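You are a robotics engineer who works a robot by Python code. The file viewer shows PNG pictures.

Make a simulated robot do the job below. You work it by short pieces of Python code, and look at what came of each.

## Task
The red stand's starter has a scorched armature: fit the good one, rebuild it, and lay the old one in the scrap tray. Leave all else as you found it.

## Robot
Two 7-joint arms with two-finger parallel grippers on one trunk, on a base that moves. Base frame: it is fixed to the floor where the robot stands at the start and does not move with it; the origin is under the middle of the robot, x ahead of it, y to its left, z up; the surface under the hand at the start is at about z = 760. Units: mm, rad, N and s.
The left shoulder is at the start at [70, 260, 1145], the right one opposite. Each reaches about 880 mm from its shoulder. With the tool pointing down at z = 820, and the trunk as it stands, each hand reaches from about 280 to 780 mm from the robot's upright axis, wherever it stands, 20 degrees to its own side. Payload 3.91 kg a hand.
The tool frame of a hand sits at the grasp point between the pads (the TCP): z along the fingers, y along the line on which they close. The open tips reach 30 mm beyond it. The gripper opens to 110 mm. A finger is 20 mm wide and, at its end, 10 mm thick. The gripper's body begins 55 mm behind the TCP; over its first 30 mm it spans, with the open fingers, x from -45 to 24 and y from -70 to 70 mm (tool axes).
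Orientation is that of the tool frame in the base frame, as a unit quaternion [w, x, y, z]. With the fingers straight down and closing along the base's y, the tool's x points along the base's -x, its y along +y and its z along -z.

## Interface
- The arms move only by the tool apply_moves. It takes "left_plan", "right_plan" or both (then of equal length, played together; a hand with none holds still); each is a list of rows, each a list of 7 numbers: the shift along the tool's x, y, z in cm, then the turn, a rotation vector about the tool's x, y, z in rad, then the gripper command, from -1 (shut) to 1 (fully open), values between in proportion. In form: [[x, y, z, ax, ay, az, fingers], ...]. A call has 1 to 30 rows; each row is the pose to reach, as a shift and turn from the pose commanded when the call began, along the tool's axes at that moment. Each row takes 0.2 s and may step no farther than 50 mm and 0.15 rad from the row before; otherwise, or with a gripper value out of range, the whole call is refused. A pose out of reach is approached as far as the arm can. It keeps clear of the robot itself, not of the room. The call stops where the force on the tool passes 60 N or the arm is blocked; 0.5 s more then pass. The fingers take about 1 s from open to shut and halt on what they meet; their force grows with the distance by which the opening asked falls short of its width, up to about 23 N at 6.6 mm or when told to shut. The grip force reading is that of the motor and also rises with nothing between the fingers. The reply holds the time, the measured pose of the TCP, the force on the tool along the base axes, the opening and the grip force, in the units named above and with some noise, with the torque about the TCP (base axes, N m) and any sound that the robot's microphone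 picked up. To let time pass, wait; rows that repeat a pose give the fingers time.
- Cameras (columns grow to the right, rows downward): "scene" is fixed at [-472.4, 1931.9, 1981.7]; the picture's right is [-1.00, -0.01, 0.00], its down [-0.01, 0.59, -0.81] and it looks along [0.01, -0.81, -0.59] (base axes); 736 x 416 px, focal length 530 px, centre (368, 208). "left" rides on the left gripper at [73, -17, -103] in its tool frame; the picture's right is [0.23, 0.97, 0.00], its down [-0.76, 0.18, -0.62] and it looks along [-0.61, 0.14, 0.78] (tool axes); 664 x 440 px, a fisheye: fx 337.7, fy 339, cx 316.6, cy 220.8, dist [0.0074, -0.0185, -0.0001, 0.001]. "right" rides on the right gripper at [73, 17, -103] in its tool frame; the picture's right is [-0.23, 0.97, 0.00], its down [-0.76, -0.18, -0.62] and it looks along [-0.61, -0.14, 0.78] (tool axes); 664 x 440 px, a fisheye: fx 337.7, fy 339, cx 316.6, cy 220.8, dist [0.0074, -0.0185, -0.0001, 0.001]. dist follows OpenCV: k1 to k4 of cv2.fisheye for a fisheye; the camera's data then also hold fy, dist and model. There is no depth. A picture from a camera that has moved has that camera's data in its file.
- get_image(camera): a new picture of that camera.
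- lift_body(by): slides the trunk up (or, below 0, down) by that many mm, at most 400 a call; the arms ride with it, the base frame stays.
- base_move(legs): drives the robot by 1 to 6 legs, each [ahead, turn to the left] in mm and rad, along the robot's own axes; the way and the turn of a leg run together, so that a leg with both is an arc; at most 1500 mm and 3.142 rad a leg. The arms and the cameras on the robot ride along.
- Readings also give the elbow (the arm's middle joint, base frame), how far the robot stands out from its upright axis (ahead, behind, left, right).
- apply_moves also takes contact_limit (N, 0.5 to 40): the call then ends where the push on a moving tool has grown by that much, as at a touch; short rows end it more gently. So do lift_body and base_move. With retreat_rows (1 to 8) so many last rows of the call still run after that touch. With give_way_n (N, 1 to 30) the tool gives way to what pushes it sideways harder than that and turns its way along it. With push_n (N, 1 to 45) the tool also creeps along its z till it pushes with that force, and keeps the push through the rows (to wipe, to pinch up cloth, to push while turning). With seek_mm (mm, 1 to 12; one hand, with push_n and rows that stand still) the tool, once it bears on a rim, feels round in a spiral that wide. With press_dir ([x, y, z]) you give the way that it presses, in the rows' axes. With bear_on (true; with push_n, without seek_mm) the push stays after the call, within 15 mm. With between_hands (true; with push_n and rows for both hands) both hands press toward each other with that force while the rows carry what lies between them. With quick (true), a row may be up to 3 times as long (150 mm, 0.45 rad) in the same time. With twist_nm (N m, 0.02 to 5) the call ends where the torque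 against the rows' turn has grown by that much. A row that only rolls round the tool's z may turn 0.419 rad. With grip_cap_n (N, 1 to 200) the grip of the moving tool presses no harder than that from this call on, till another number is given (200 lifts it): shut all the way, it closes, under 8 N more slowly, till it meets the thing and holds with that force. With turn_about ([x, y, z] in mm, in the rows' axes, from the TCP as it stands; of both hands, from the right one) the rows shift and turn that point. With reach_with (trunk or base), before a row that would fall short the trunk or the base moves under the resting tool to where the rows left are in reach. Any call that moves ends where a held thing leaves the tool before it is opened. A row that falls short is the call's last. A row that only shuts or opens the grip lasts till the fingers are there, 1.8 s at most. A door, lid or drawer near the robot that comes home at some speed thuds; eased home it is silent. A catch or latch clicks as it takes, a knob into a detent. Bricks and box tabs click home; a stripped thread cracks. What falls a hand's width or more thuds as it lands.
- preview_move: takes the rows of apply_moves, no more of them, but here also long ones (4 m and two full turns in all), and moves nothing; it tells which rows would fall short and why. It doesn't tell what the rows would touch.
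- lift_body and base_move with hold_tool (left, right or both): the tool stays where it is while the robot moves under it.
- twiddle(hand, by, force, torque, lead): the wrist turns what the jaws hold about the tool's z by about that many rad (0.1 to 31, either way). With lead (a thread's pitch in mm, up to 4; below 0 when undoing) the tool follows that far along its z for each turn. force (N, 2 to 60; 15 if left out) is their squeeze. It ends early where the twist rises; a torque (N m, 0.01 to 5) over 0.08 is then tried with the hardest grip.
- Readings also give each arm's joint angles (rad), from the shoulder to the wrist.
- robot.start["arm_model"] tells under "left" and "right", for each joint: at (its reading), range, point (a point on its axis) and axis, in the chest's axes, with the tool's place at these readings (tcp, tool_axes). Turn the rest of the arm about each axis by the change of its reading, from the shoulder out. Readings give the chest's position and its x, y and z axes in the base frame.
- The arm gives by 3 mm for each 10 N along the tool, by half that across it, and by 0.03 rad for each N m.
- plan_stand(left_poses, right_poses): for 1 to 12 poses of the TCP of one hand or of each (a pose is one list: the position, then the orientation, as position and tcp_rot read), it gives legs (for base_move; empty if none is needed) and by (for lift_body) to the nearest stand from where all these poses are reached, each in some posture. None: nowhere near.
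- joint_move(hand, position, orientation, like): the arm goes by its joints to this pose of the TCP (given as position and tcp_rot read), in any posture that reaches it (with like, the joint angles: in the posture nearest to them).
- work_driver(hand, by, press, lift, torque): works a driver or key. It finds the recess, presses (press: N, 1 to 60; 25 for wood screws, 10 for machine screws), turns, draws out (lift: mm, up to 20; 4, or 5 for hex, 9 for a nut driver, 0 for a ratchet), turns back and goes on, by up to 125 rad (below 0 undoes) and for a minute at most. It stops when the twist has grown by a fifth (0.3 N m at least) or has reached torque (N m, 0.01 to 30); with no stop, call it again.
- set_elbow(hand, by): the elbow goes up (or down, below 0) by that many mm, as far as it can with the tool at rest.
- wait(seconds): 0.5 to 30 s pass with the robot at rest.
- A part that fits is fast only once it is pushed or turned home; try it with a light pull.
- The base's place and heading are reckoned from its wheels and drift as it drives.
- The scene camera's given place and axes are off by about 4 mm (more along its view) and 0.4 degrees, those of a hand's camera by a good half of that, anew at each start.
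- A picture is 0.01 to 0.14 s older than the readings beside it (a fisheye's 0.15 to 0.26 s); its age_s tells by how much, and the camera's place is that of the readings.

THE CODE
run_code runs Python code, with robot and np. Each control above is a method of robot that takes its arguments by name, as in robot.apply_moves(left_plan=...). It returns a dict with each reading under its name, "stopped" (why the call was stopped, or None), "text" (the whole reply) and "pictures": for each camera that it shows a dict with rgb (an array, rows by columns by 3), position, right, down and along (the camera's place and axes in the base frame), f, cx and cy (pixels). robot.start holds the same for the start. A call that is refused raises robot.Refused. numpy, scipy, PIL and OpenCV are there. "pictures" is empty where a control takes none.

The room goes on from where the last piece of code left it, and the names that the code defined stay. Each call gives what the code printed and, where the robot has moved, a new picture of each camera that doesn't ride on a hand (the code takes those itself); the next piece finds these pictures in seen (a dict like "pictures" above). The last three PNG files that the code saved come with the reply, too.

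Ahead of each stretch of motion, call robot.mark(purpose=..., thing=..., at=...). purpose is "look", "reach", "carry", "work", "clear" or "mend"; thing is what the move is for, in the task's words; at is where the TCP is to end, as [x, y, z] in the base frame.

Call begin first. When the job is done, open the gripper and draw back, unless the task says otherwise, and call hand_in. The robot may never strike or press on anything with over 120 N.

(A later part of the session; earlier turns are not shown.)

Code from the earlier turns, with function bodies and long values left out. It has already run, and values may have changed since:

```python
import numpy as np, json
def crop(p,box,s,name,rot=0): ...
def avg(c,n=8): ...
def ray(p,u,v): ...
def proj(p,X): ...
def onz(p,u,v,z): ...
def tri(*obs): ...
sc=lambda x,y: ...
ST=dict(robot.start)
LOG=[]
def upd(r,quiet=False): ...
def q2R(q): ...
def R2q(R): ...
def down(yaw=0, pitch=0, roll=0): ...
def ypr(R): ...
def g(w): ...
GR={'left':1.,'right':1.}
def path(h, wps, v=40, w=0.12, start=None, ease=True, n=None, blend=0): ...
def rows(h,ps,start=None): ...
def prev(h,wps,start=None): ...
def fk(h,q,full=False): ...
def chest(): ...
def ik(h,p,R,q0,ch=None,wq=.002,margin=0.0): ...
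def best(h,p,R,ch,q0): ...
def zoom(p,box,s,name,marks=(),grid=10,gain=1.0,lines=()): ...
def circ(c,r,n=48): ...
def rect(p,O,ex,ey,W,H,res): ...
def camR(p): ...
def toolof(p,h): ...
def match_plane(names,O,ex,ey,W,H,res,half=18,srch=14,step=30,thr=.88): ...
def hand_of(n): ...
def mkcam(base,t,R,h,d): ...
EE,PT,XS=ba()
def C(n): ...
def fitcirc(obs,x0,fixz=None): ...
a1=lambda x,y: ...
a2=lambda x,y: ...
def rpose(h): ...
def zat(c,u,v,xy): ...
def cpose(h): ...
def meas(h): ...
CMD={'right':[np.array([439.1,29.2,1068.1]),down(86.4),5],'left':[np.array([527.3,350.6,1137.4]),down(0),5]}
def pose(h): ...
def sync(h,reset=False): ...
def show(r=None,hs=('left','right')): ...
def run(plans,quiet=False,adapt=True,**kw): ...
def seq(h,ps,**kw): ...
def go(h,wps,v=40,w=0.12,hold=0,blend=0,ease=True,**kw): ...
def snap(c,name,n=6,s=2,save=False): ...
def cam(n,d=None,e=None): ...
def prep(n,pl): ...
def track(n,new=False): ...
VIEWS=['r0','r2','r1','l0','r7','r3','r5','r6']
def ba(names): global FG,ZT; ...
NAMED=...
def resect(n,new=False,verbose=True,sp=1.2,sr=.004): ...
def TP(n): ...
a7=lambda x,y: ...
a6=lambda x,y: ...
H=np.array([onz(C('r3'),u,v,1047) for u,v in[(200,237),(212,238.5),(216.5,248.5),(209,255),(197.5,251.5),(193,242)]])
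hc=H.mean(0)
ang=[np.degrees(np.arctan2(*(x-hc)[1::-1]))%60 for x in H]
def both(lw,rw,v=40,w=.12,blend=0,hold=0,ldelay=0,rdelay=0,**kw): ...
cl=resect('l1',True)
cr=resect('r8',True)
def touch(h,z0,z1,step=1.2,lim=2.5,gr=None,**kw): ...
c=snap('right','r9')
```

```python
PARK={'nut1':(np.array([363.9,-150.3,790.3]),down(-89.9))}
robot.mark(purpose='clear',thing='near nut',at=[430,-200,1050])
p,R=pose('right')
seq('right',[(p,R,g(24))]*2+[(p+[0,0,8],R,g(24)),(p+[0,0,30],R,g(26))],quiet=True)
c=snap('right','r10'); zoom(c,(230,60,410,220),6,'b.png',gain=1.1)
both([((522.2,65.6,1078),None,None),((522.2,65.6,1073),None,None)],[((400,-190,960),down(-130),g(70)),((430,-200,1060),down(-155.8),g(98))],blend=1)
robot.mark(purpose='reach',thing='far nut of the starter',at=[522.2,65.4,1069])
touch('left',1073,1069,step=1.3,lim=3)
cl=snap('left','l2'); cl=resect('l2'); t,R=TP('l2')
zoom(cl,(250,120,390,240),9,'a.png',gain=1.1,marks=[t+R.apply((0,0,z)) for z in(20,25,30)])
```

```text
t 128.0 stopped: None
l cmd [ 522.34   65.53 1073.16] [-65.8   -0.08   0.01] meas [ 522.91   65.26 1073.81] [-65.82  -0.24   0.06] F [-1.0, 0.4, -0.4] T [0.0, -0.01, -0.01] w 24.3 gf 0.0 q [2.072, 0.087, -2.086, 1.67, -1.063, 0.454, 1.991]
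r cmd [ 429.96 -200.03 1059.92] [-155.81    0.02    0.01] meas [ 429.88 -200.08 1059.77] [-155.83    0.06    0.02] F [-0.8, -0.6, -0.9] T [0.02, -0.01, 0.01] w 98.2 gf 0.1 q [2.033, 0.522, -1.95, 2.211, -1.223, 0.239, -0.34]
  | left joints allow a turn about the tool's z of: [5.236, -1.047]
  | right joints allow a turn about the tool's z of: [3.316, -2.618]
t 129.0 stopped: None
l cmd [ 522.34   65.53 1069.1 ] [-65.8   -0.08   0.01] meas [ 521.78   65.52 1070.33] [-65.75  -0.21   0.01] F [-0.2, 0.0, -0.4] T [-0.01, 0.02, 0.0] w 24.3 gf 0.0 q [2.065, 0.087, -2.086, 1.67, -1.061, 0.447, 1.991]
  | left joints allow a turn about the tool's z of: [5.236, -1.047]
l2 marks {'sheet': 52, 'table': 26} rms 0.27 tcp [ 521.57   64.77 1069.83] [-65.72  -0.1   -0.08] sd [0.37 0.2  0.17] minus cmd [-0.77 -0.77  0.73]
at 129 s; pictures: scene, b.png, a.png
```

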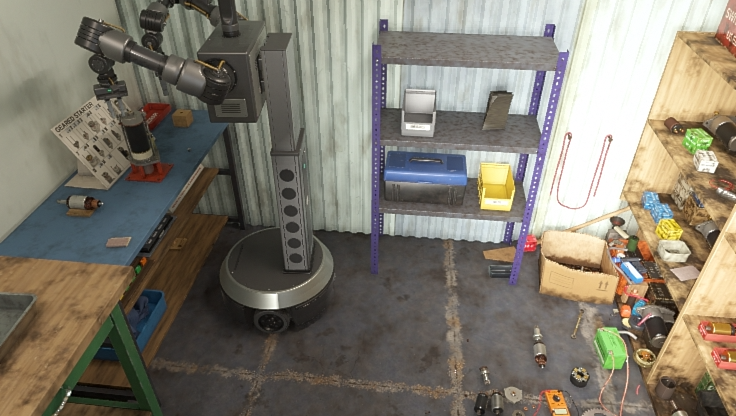

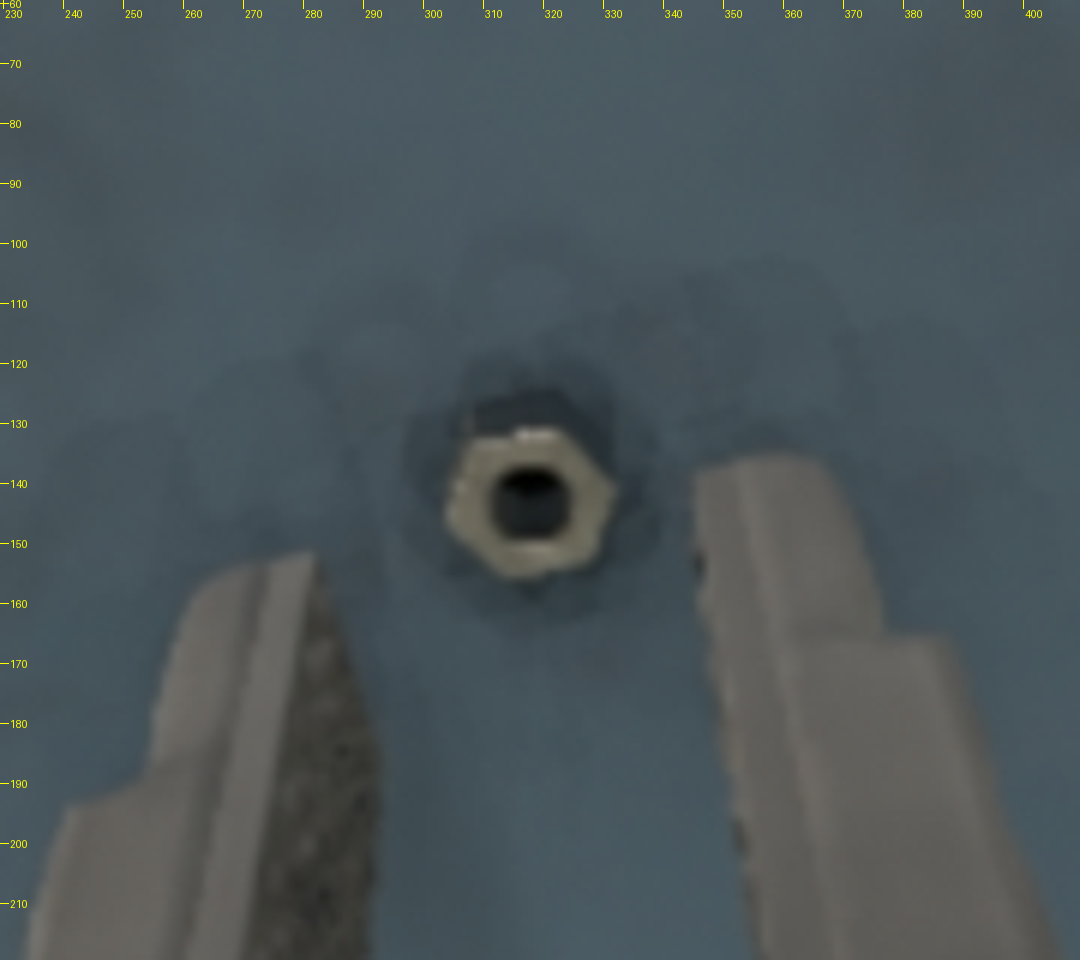

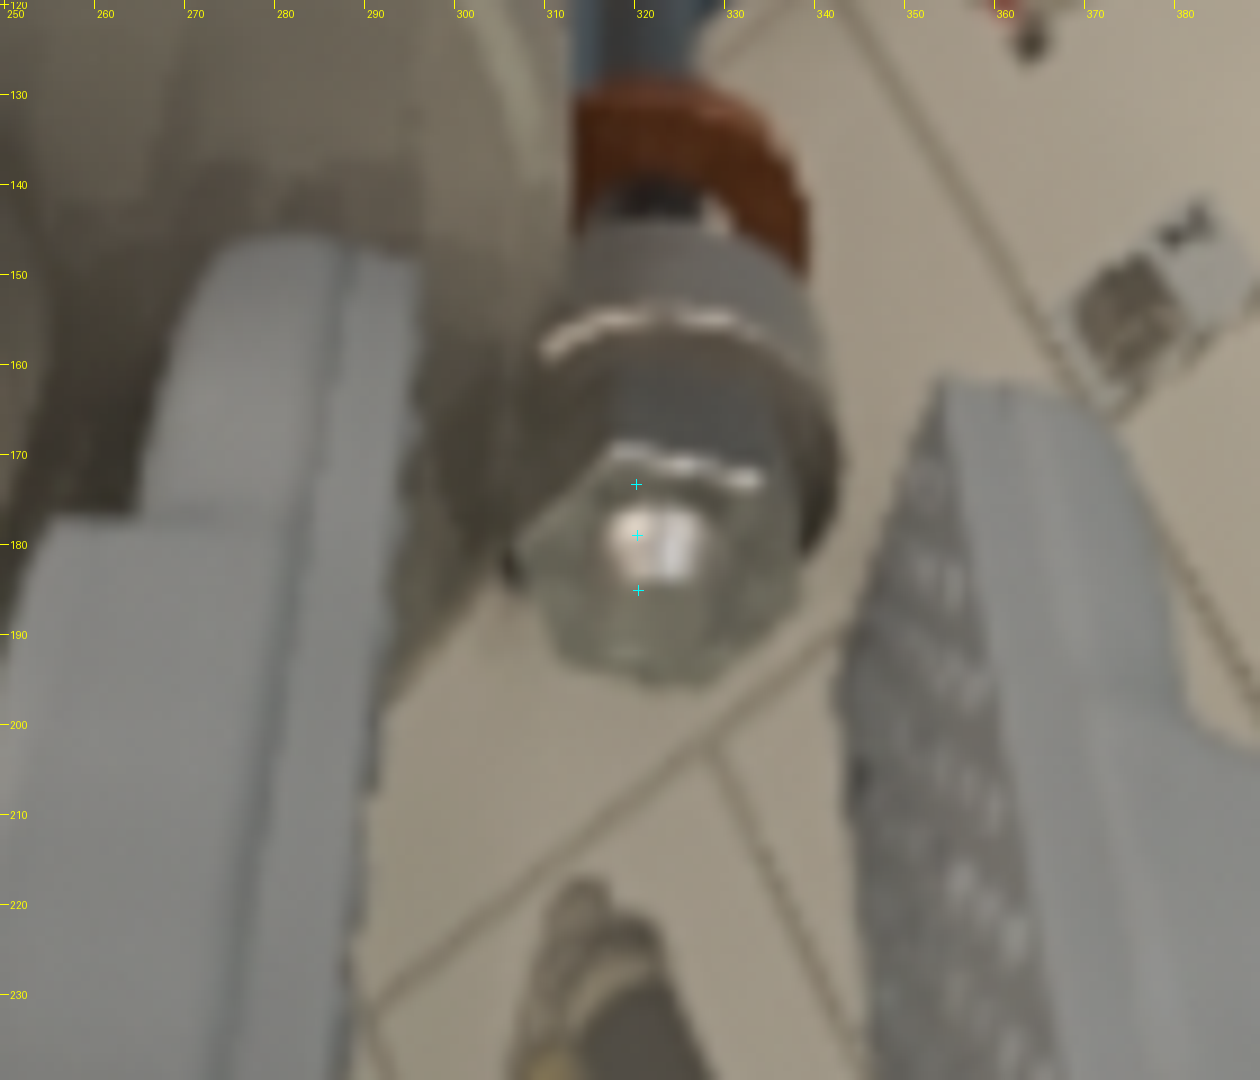

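```python
X=onz(cl,322.7,182.5,1047); print(X,X-t)
robot.mark(purpose='work',thing='far nut of the starter',at=[522.4,65.1,1080])
p,R=pose('left'); p2=p+[X[0]-t[0],X[1]-t[1],-.5]
seq('left',[(p2,R,g(16)),(p2,R,-1),(p2,R,-1)],adapt=False)
r=robot.twiddle(hand='left',by=-31,force=20,torque=1.0,lead=-1.25); upd(r,True); sync('left',True); show(r,('left',))
cl=snap('left','l3'); cl=resect('l3',True); t,R=TP('l3')
zoom(cl,(250,120,390,240),9,'a.png',gain=1.1,marks=[t+R.apply((0,0,z)) for z in(20,25,30)])
```

```text
[ 522.61   65.06 1047.  ] [  1.04   0.29 -22.83]
t 129.9 stopped: None
l cmd [ 523.38   65.83 1068.6 ] [-65.8   -0.08   0.01] meas [ 523.     65.24 1068.85] [-65.78  -0.23  -0.  ] F [-0.99, -0.12, -0.07] T [0.0, 0.02, -0.01] w 12.0 gf 23.4 q [2.065, 0.086, -2.087, 1.663, -1.061, 0.45, 1.986]
  | left joints allow a turn about the tool's z of: [5.236, -1.047]
t 194.1 stopped: None
l cmd [ 523.75   66.05 1073.85] [-24.89  -1.    -0.36] meas [ 523.75   66.05 1073.85] [-24.89  -1.    -0.36] F [-0.06, 0.13, 0.23] T [0.02, 0.03, 0.0] w 20.4 gf 0.0 q [1.859, 0.145, -1.728, 1.576, -1.459, 0.302, 2.56]
  | fingers rolled: -16.406
  | strokes: 6
l3 marks {'sheet': 35, 'table': 75} rms 0.36 tcp [ 523.48   65.07 1072.93] [-24.93  -0.86  -0.5 ] sd [0.32 0.21 0.12] minus cmd [-0.27 -0.98 -0.92]
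at 194 s; pictures: scene, a.png
```

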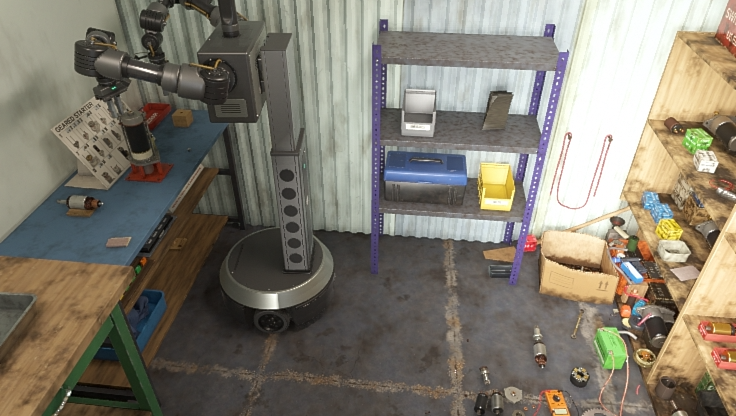

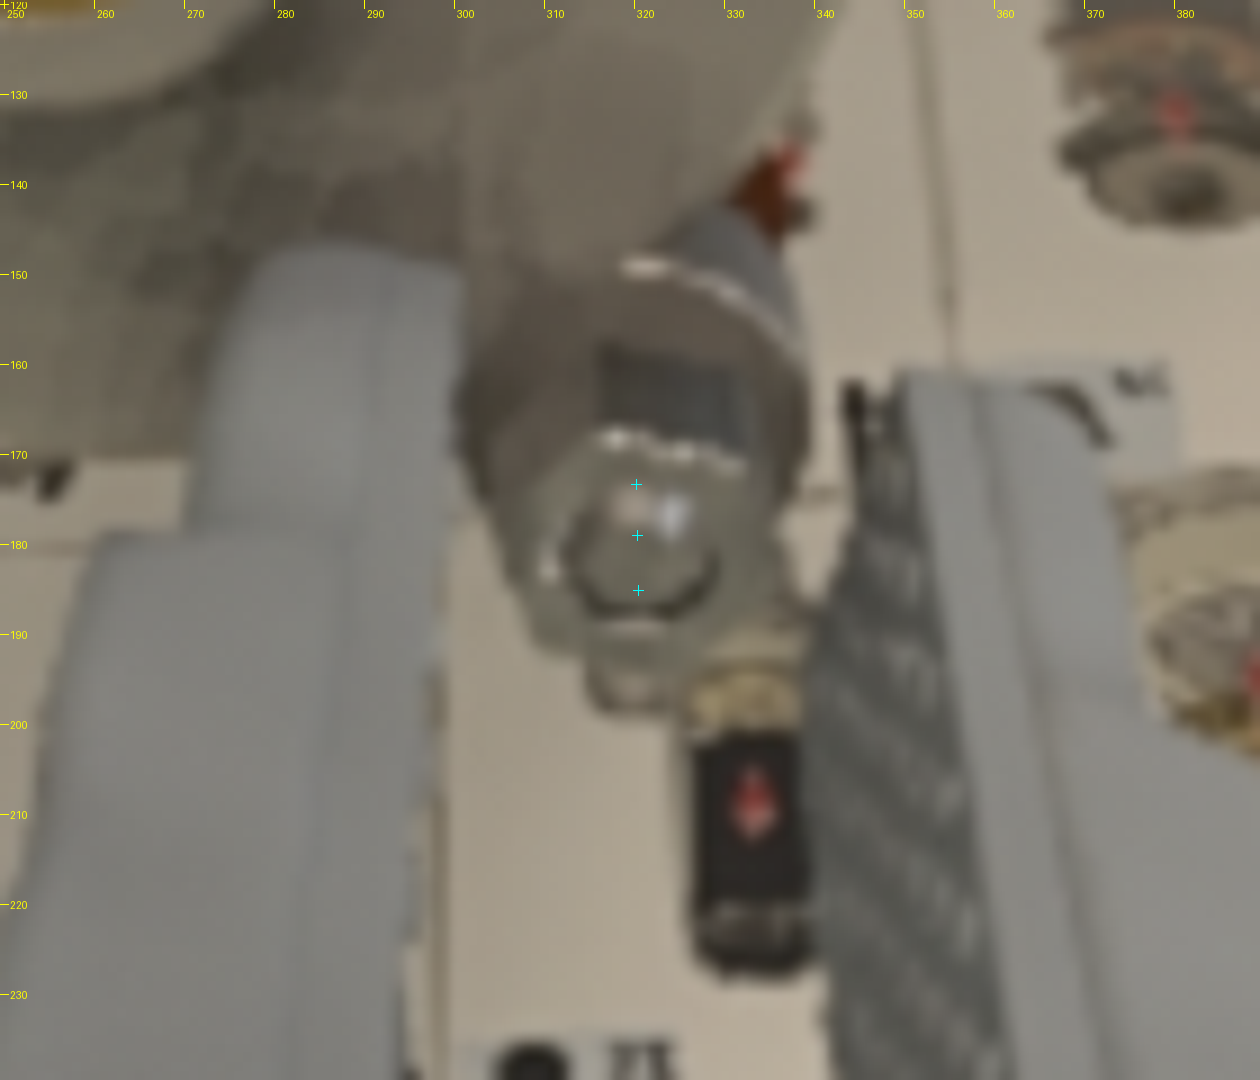

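```python
print(r['text'])
print(LOG[-2]['left_elbow'])
```

```text
time: 194.1
left_position: [523.9, 65.7, 1073.4]
left_tcp_rot: [-0.009, 0.215, 0.976, -0.001]
left_ft_force: [0.4, 0.2, 0.1]
left_mean force: [-0.06, 0.13, 0.23]
left_ft_torque: [0.02, 0.03, 0.0]
left_grip_width: 20.4
left_gripper_force: 0.0
left_joint angles: [1.859, 0.145, -1.728, 1.576, -1.459, 0.302, 2.56]
left_elbow: [433.6, 285.9, 1354.5]
right_position: [430.4, -201.5, 1059.5]
right_tcp_rot: [0.0, 0.978, 0.21, -0.001]
right_ft_force: [0.5, -0.3, 0.7]
right_mean force: [0.04, -0.12, -0.05]
right_ft_torque: [0.0, -0.04, 0.03]
right_grip_width: 98.2
right_gripper_force: 0.1
right_joint angles: [2.035, 0.522, -1.95, 2.211, -1.225, 0.239, -0.34]
right_elbow: [379.6, -425.0, 1395.8]
trunk travel left (down, up): [-761.0, 179.0]
robot x, y, heading: [1.9, 4.4, 0.002]
stands out: [572.0, 284.0, 347.0, 498.0]
chest position: [0.7, -0.2, 1252.7]
chest axes: [[1.0, 0.0, -0.0002], [0.0, 1.0, 0.0001], [0.0002, -0.0001, 1.0]]
fingers rolled: -16.406
strokes: 6
[411.1, 268.7, 1419.0]
at 194 s; pictures: none, as the robot has not moved
```

```python
r=robot.set_elbow(hand='left',by=65); upd(r,True); sync('left'); show(r,('left',))
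GR['left']=g(20.4)
cl=snap('left','l4'); cl=resect('l4'); t,R=TP('l4'); CMD['left']=[t,R,4]
p2=np.array([522.5,65.1,1072.5]); Rq=down(ypr(R)[0])
seq('left',[(p2,Rq,g(16)),(p2,Rq,-1),(p2,Rq,-1)],adapt=False)
r=robot.twiddle(hand='left',by=-20,force=15,lead=-1.25); upd(r,True); sync('left',True); show(r,('left',))
cl=snap('left','l5'); cl=resect('l5',True); t,R=TP('l5')
zoom(cl,(250,120,390,240),9,'a.png',gain=1.1,marks=[t+R.apply((0,0,z)) for z in(20,25,30)])
```

```text
t 195.2 stopped: None
l cmd [ 523.54   65.93 1073.89] [-24.92  -1.05  -0.31] meas [ 523.34   65.81 1073.93] [-24.95  -1.1   -0.26] F [-0.4, -0.4, -1.0] T [0.01, 0.0, 0.0] w 20.4 gf 0.0 q [2.073, 0.086, -2.086, 1.649, -1.068, 0.48, 2.686]
l4 marks {'sheet': 65, 'table': 75} rms 0.33 tcp [ 523.34   65.07 1072.61] [-24.92  -0.9   -0.37] sd [0.32 0.21 0.12] minus cmd [-0.2  -0.86 -1.28]
t 196.0 stopped: None
l cmd [ 522.5   65.1 1072.5] [-24.92  -0.     0.  ] meas [ 524.     65.48 1072.89] [-24.9   -0.15   0.01] F [-0.43, -0.26, 0.28] T [0.0, 0.04, 0.0] w 12.4 gf 23.3 q [2.073, 0.089, -2.08, 1.665, -1.068, 0.457, 2.698]
  | left joints allow a turn about the tool's z of: [5.934, -0.349]
t 233.8 stopped: it has come off its thread and is still held
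l cmd [ 522.52   65.91 1079.77] [-24.68  -0.62   0.4 ] meas [ 522.52   65.91 1079.77] [-24.68  -0.62   0.4 ] F [0.8, -0.1, -0.7] T [-0.01, 0.02, 0.01] w 12.6 gf 12.0 q [1.934, 0.131, -1.826, 1.606, -1.365, 0.356, 2.604]
  | fingers rolled: -9.425
  | strokes: 4
  | stopped: it has come off its thread and is still held
l5 marks {'sheet': 48, 'table': 75} rms 0.34 tcp [ 522.56   64.88 1079.05] [-24.62  -0.46   0.35] sd [0.32 0.2  0.12] minus cmd [ 0.03 -1.03 -0.72]
at 234 s; pictures: scene, a.png
```

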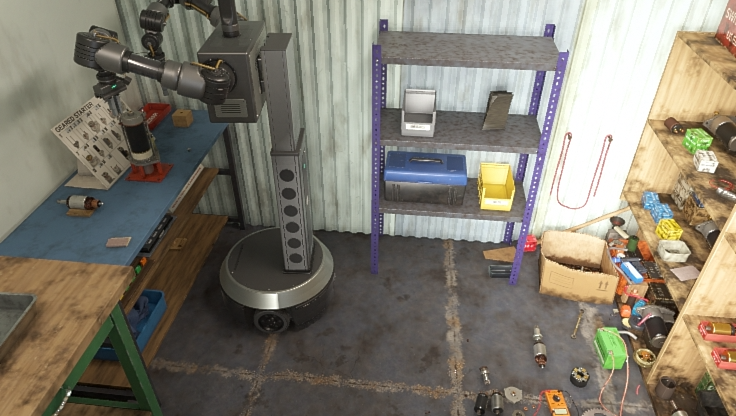

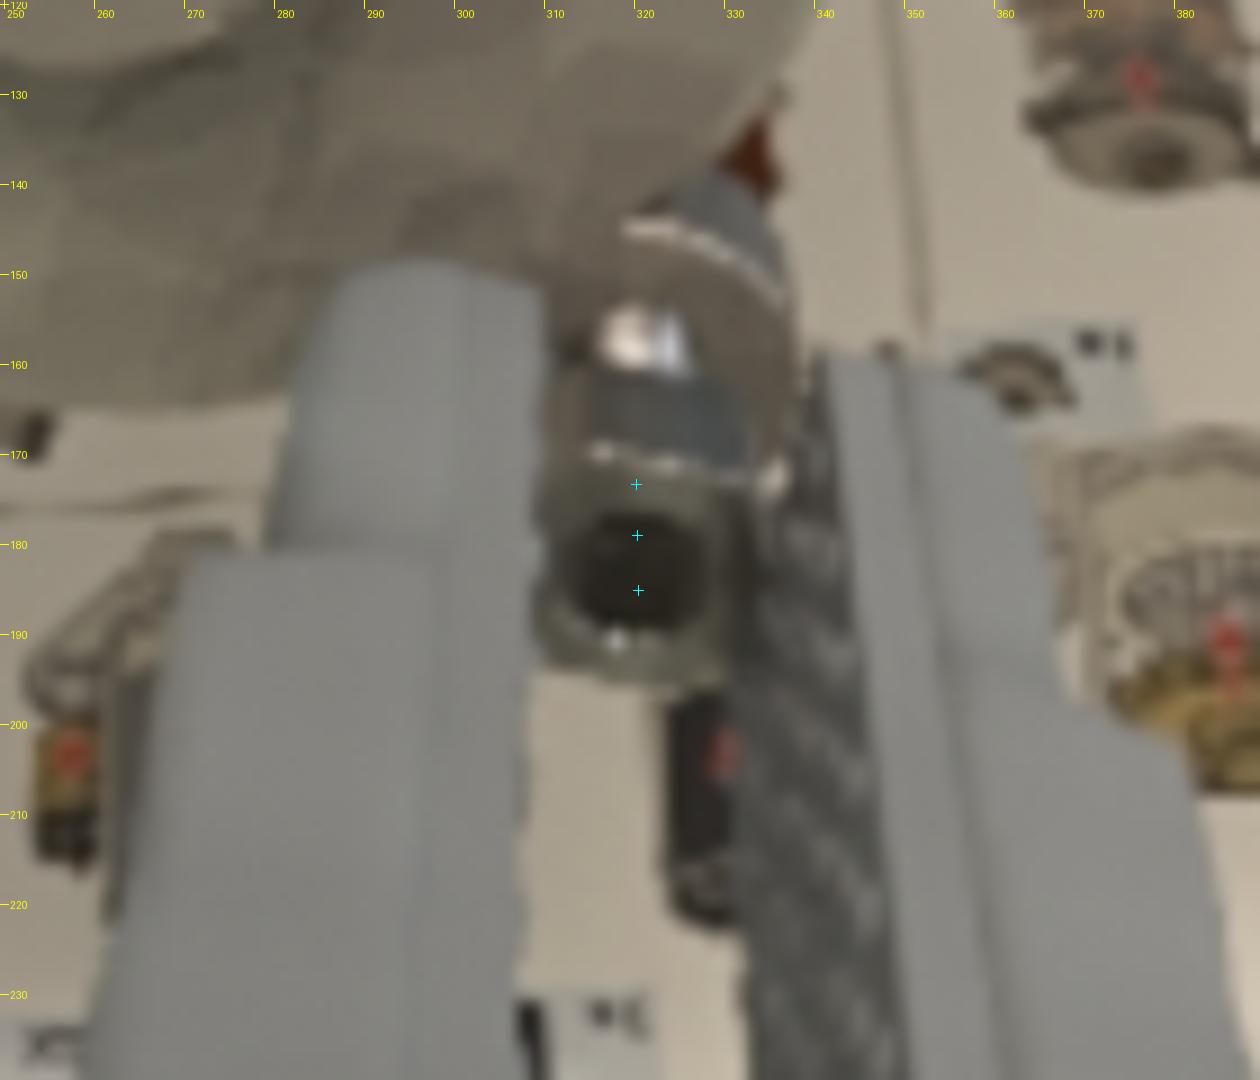

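```python
GR['left']=-1.; CMD['left']=[t+[.4,.6,0],R,3]
CX,CY=481.3,46.8; SA=23.9
robot.mark(purpose='carry',thing='far nut, to the bench; right hand to the end cap',at=[460,230,790])
both([((522.5,65.3,1103),down(-24.6)),((490,195,1100),down(-20)),((460,230,960),down(-15)),((460,230,800),down(-15))],
     [((455,-90,1115),down(SA+180),g(98)),((CX,CY,1105),down(SA+180),g(98))],blend=.7,hold=2,rdelay=5)
cr=snap('right','r11'); cr=resect('r11',True)
zoom(cr,(170,40,470,290),5,'a.png',gain=1.1,marks=[(CX,CY,1050),(522.5,65,1051),(440.1,28.5,1051)],lines=[circ((CX,CY,1036),39)])
robot.mark(purpose='carry',thing='far nut, onto the bench',at=[460,230,790])
touch('left',793.5,786)
```

```text
t 237.1 stopped: None
l cmd [460.06 230.22 800.31] [-15.03  -0.04   0.06] meas [460.23 230.88 801.24] [-15.1   -0.15   0.25] F [0.29, 0.18, 0.06] T [-0.04, -0.02, 0.01] w 12.1 gf 23.1 q [1.459, 0.497, -2.124, 1.78, -1.0, -0.216, 2.557]
r cmd [ 481.3    46.43 1104.92] [-156.02    0.02    0.02] meas [ 481.31   45.3  1104.66] [-155.79    0.08    0.06] F [0.63, 0.32, -0.52] T [0.02, -0.03, 0.01] w 98.2 gf 0.0 q [2.051, -0.126, -1.857, 1.531, -1.241, 0.49, -0.325]
  | left joints allow a turn about the tool's z of: [5.585, -0.524]
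  | right joints allow a turn about the tool's z of: [3.316, -2.967]
r11 marks {'sheet': 15, 'table': 32} rms 0.33 tcp [ 481.42   44.31 1104.08] [-155.8     0.2     0.14] sd [0.59 0.49 0.37] minus cmd [ 0.12 -2.11 -0.84]
t 238.8 stopped: stopped in row 6 (left hand): the force on the tool changed by as much as was asked; the commanded pose now lies on the row's line, as far along as the tool got
l cmd [460.49 230.47 791.49] [-15.05  -0.3    0.26] meas [460.49 230.47 791.49] [-15.05  -0.3    0.26] F [-0.4, -0.6, 0.4] T [-0.03, 0.02, 0.01] w 12.1 gf 23.4 q [1.443, 0.487, -2.14, 1.756, -0.974, -0.22, 2.545]
  | left joints allow a turn about the tool's z of: [5.585, -0.524]
  | stopped in row 6 (left hand): the force on the tool changed by as much as was asked; the commanded pose now lies on the row's line, as far along as the tool got
at 239 s; pictures: scene, a.png
```

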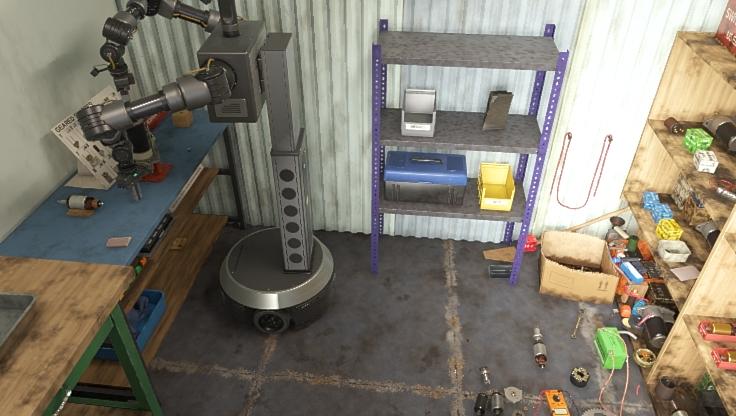

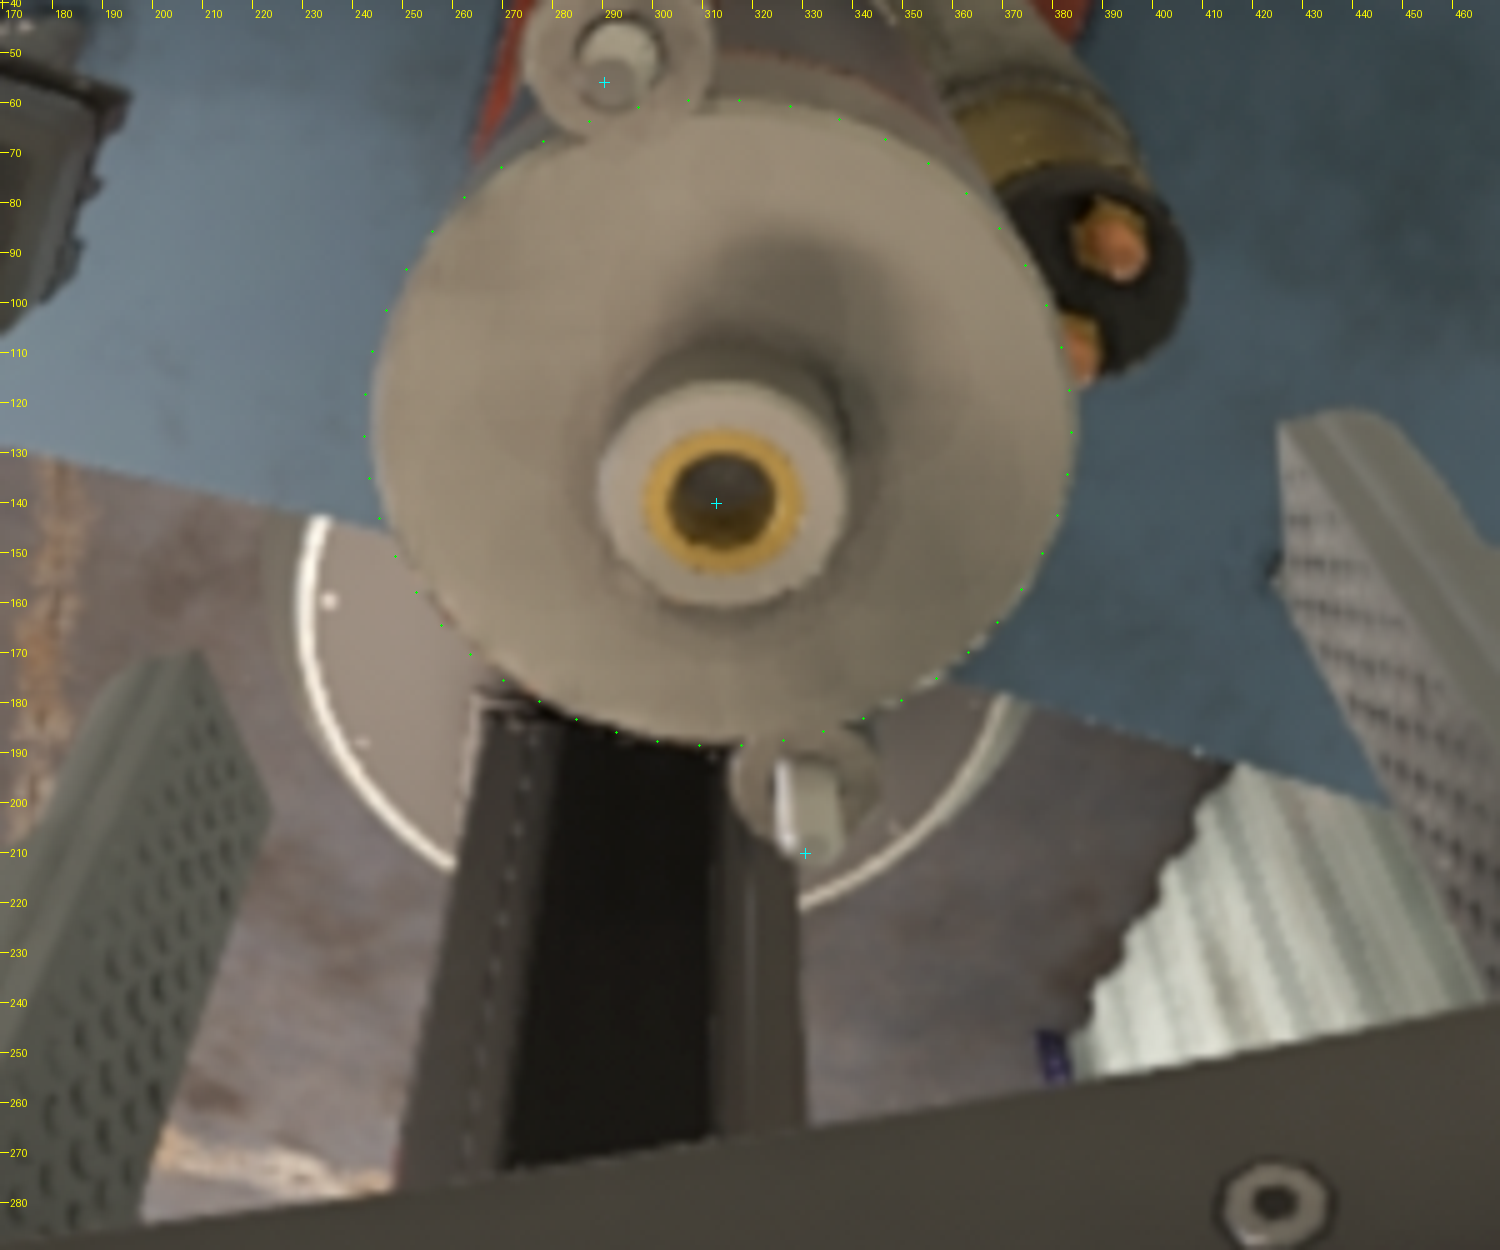

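```python
PARK['nut2']=pose('left')
NAMED['bush']=[('r1',*a1(1018,675)),('l1',231,145.5),('r11',313.7,139.5)]
NAMED['tip1']=[('r3',318,160),('r5',317.8,176.3),('r6',318.8,176.2),('r11',332.2,209.5)]
NAMED['nut2top']=[('l1',322,159.7),('r3',204.8,245.2),('l2',322.7,182.5)]
VIEWS+=['l1','l2','l4','l5','r11']
for n in VIEWS: track(n)
ba(VIEWS)
def zcyl(c,u,v,r,cx=None,cy=None):
    o,d=ray(c,u,v); m=o[:2]-[cx or CX,cy or CY]; a=d[:2]@d[:2]; b=m@d[:2]; D=b*b-a*(m@m-r*r); return o+d*(-b-np.sqrt(max(D,0)))/a
print(zcyl(C('r6'),255,122,39),zcyl(C('r6'),255,118.5,39),zcyl(C('r6'),250,141,39))
print(zcyl(C('r7'),372,124,39),zcyl(C('r7'),372,120.5,39),zcyl(C('r7'),375,143,39))
print('tip2',onz(C('r11'),291.2,56.3,PT['tip1'][2]))
```

```text
n 242 med 0.10721279491073282 fing [-0.32  0.84 -0.01] table [758.74   0.09   0.05]
right [-0.53 -0.66 -0.43] [ 0.06 -0.12  0.03]
left [ 2.66 -2.05  0.5 ] [0.07 0.06 0.1 ]
r0 130 [-0.17  0.3  -0.66] [-0.04  0.14 -0.17] tcp [ 600.39 -199.87 1193.59]
r2 94 [-0.17  0.61  0.59] [ 0.02  0.11 -0.04] tcp [ 436.95   28.55 1118.48]
r1 158 [1.97 0.45 0.78] [-0.04 -0.02 -0.01] tcp [ 476.78  -28.43 1150.94]
l0 121 [0.19 1.06 0.13] [-0.    0.03 -0.02] tcp [ 528.11  351.33 1138.24]
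r7 114 [-0.57  0.8  -0.71] [-0.05  0.03 -0.18] tcp [ 440.92   29.23 1079.73]
r3 89 [ 0.03 -0.13 -0.23] [ 0.07 -0.09  0.11] tcp [ 439.93   27.47 1087.17]
r5 85 [ 0.82 -0.02  0.35] [ 0.01 -0.14  0.07] tcp [ 440.22   29.18 1069.45]
r6 83 [ 0.02 -0.42  0.65] [0.05 0.33 0.  ] tcp [ 440.52   28.18 1070.95]
l1 85 [-0.54 -0.37  0.16] [ 0.06 -0.01 -0.02] tcp [ 521.46   65.39 1091.11]
l2 83 [-0.63 -0.02  0.42] [0.01 0.03 0.04] tcp [ 521.43   65.51 1070.14]
l4 127 [ 0.   -0.15 -0.97] [-0.09 -0.06 -0.02] tcp [ 523.44   65.72 1072.94]
l5 131 [-0.   -0.34 -0.42] [-0.06 -0.09  0.03] tcp [ 522.52   65.56 1079.35]
r11 52 [-0.   -0.6  -0.41] [-0.11  0.    0.07] tcp [ 481.3    45.27 1104.38]
nut1top [ 440.2    28.35 1047.83]
tip1 [ 440.3    28.75 1050.95]
T1 [462.82 -19.12 926.64]
commtip [552.69 316.44 798.81]
hole [ 463.56 -414.14  818.24]
bush [ 481.72   47.39 1050.2 ]
nut2top [ 522.63   65.56 1046.8 ]
[ 468.43    9.98 1012.63] [ 469.16    9.74 1007.69] [ 467.28   10.41 1035.56]
[ 444.01   58.21 1012.59] [ 444.22   58.9  1007.25] [ 443.52   56.48 1037.03]
tip2 [ 522.21   65.52 1050.95]
at 239 s; pictures: none, as the robot has not moved
```

```python
CX,CY=481.5,47.25; SA=24.1; S1=np.array([440.3,28.75,1051]); S2=np.array([522.4,65.55,1051])
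CMD['right']=[np.array([481.3,45.5,1104.5]),down(-155.85,.1,.05),4]
robot.mark(purpose='reach',thing='end cap (right); left hand off the nut, toward the good armature',at=[CX,CY,1048])
p,R=pose('left'); lp=[(p,R,g(24))]*2+[(p+[0,0,8],R,g(24))]+path('left',[(p+[0,0,60],R,g(40)),((640,310,930),down(-3.5),g(85))],start=(p+[0,0,8],R),blend=1)
lp=[(a,b,max(c_,g(24))) for a,b,c_ in lp]
rp=path('right',[((CX,CY,1048),down(SA+180),g(96))],v=14); n=max(len(lp),len(rp))+2
run({'left':lp+[lp[-1]]*(n-len(lp)),'right':rp+[rp[-1]]*(n-len(rp))})
cr=snap('right','r12'); cr=resect('r12',True); cl=snap('left','l6'); cl=resect('l6',True)
zoom(cr,(170,40,470,290),5,'a.png',gain=1.1,marks=[(CX,CY,1050),S1,S2],lines=[circ((CX,CY,1036),39)])
zoom(cl,(150,0,490,300),4,'b.png',gain=1.1)
```

```text
t 242.2 stopped: None
l cmd [639.21 310.53 930.68] [-3.42  0.18 -0.23] meas [638.42 311.06 931.35] [-3.34  0.35 -0.46] F [0.16, 0.32, 0.06] T [0.0, 0.03, -0.01] w 85.3 gf 0.1 q [1.688, 0.435, -2.115, 1.131, -1.148, 0.304, 2.246]
r cmd [ 481.33   47.2  1047.9 ] [-155.89    0.01    0.02] meas [ 480.66   47.02 1047.51] [-155.86    0.07    0.1 ] F [-0.13, 0.02, -0.34] T [0.0, -0.02, -0.02] w 96.4 gf 0.0 q [1.95, -0.141, -1.901, 1.541, -1.199, 0.387, -0.302]
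  | left joints allow a turn about the tool's z of: [5.411, -0.873]
  | right joints allow a turn about the tool's z of: [3.316, -2.967]
r12 marks {'sheet': 14, 'table': 43} rms 0.4 tcp [ 481.35   47.19 1047.64] [-155.9     0.1     0.03] sd [0.42 0.34 0.19] minus cmd [ 0.02 -0.02 -0.26]
l6 marks {'sheet': 17, 'table': 27} rms 1.06 tcp [638.12 311.7  930.46] [-3.36  0.41 -0.53] sd [0.22 0.28 0.1 ] minus cmd [-1.09  1.17 -0.22]
at 242 s; pictures: scene, a.png, b.png
```

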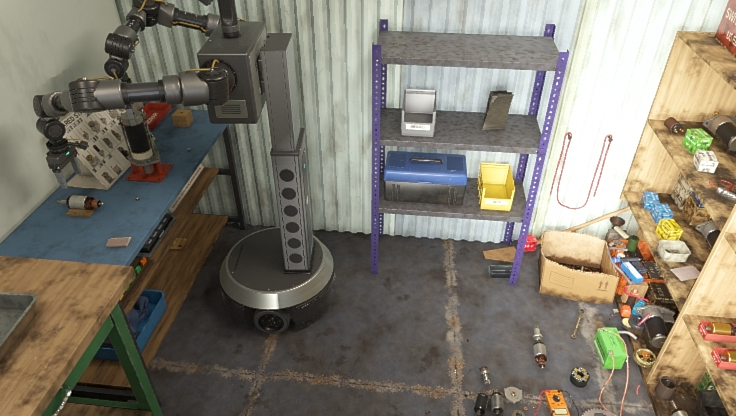

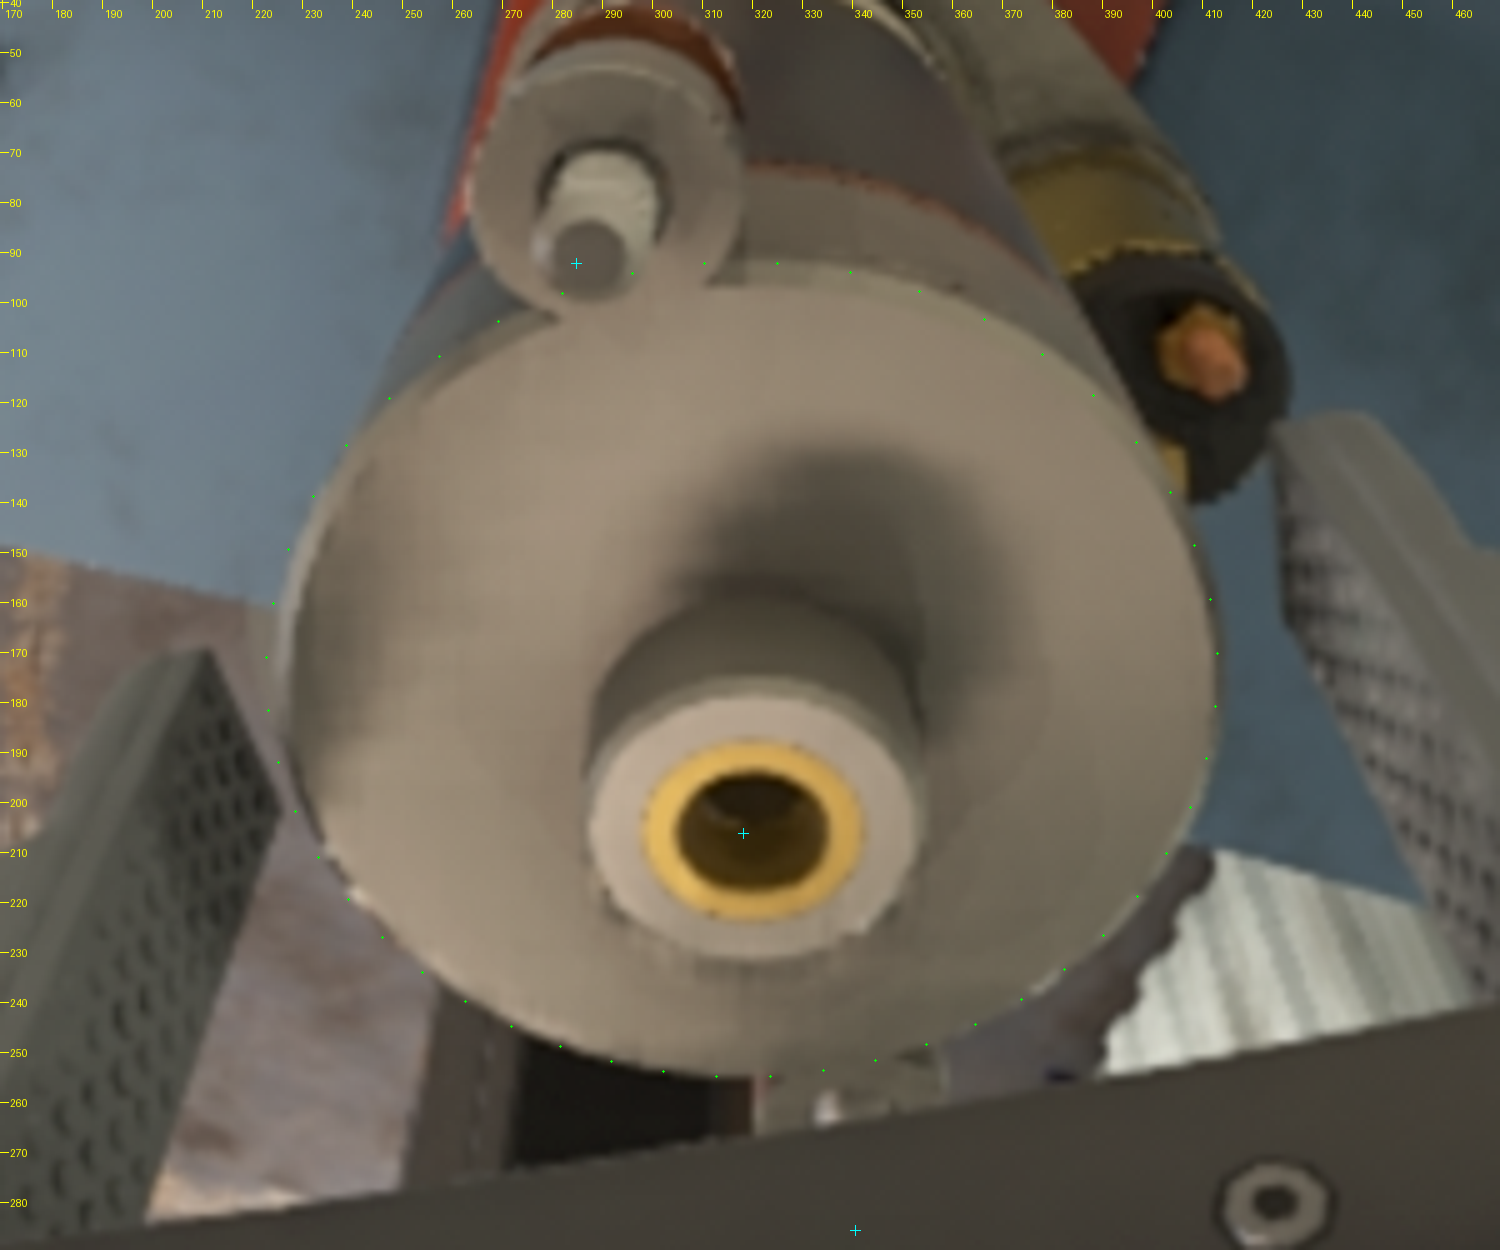

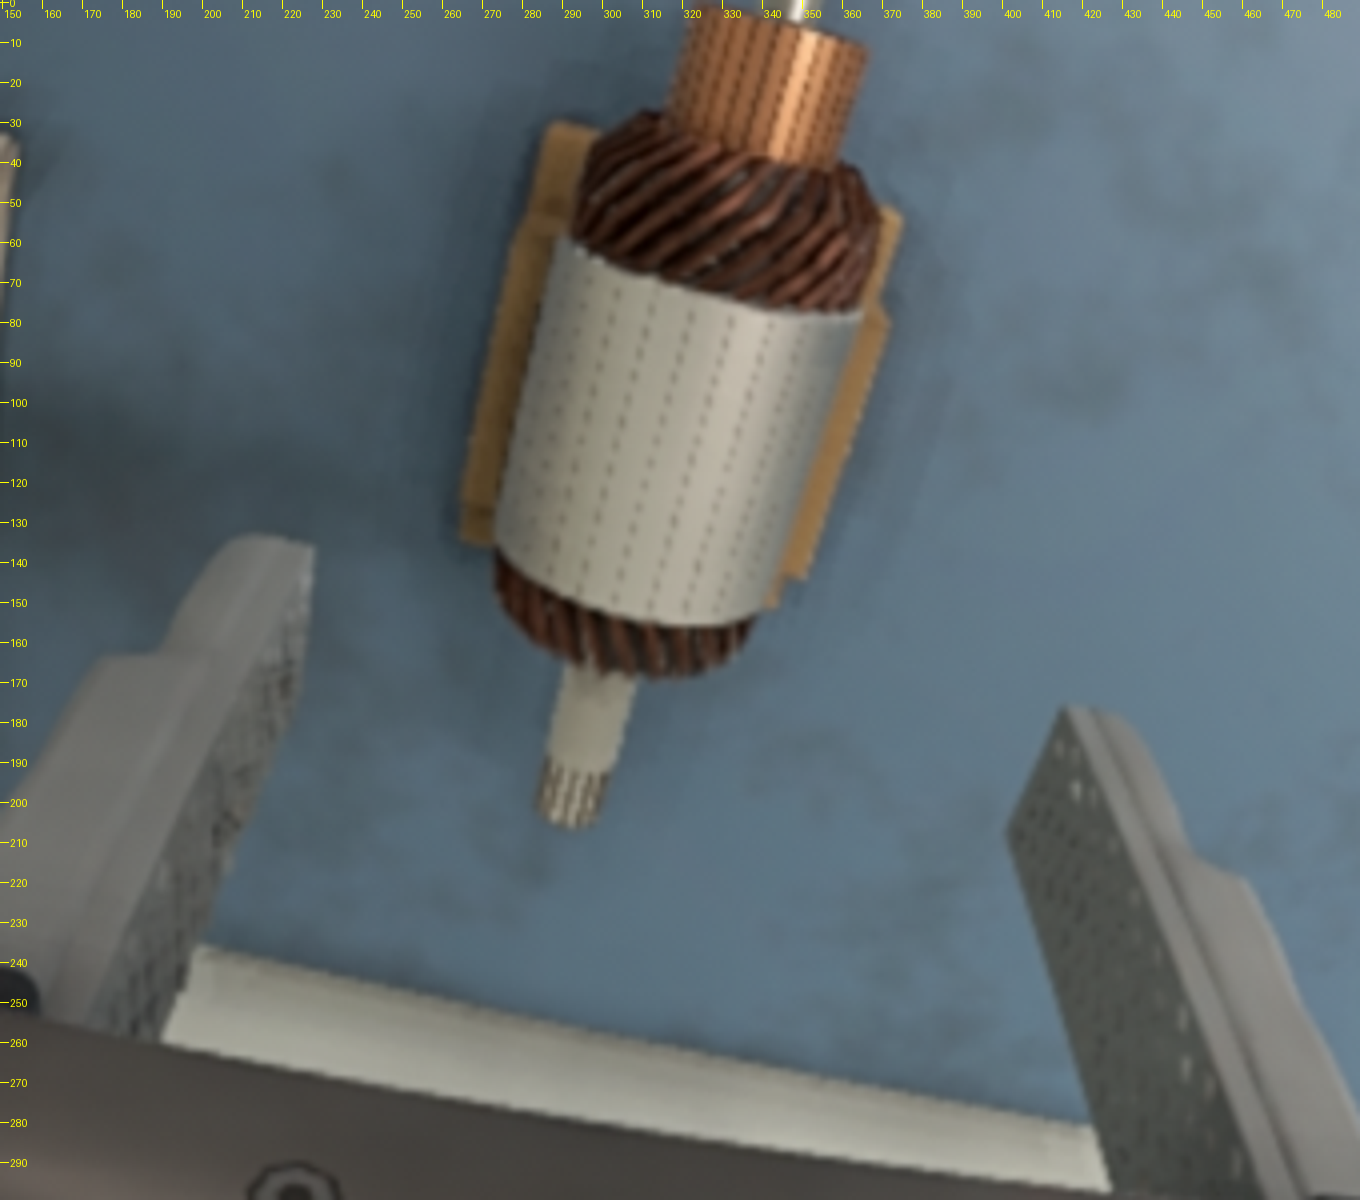

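```python
robot.mark(purpose='work',thing='end cap, off the studs',at=[CX,CY,1100])
p,R=pose('right'); p=p+R.apply((0,.6,0))
seq('right',[(p,R,g(84)),(p,R,-1),(p,R,-1),(p,R,-1)],adapt=False)
cr=snap('right','r13'); cr=resect('r13'); GRASP={'cap':(TP('r13'),pose('right'),ST['right_grip_width'])}
r=seq('right',[(p+[0,0,z],R,-1) for z in(1,2.5,4,6,8,11,14,14,14)],contact_limit=25,adapt=False)
cr=snap('right','r14'); cr=resect('r14')
zoom(cr,(170,40,470,290),5,'a.png',gain=1.1,marks=[S1,S2])
```

```text
t 243.8 stopped: None
r cmd [ 481.58   46.66 1047.9 ] [-155.89    0.01    0.02] meas [ 481.11   45.57 1047.21] [-155.85    0.06   -0.02] F [-0.19, -0.19, 0.93] T [-0.1, -0.03, 0.02] w 77.8 gf 23.3 q [1.948, -0.136, -1.899, 1.545, -1.197, 0.384, -0.302]
  | right joints allow a turn about the tool's z of: [3.316, -2.967]
r13 marks {'sheet': 14, 'table': 52} rms 0.38 tcp [ 481.41   46.03 1047.66] [-155.92   -0.02   -0.18] sd [0.4  0.33 0.19] minus cmd [-0.16 -0.63 -0.24]
t 245.8 stopped: None
r cmd [ 481.58   46.66 1061.9 ] [-155.89    0.01    0.02] meas [ 480.86   46.64 1060.89] [-155.78    0.03   -0.12] F [0.4, 0.24, -1.68] T [0.0, -0.02, 0.0] w 77.8 gf 22.7 q [1.972, -0.133, -1.883, 1.545, -1.211, 0.408, -0.305]
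  | right joints allow a turn about the tool's z of: [3.316, -2.967]
r14 marks {'sheet': 16, 'table': 54} rms 0.42 tcp [ 481.9    45.91 1060.94] [-155.91   -0.01   -0.18] sd [0.41 0.34 0.19] minus cmd [ 0.33 -0.75 -0.96]
at 246 s; pictures: scene, a.png
```

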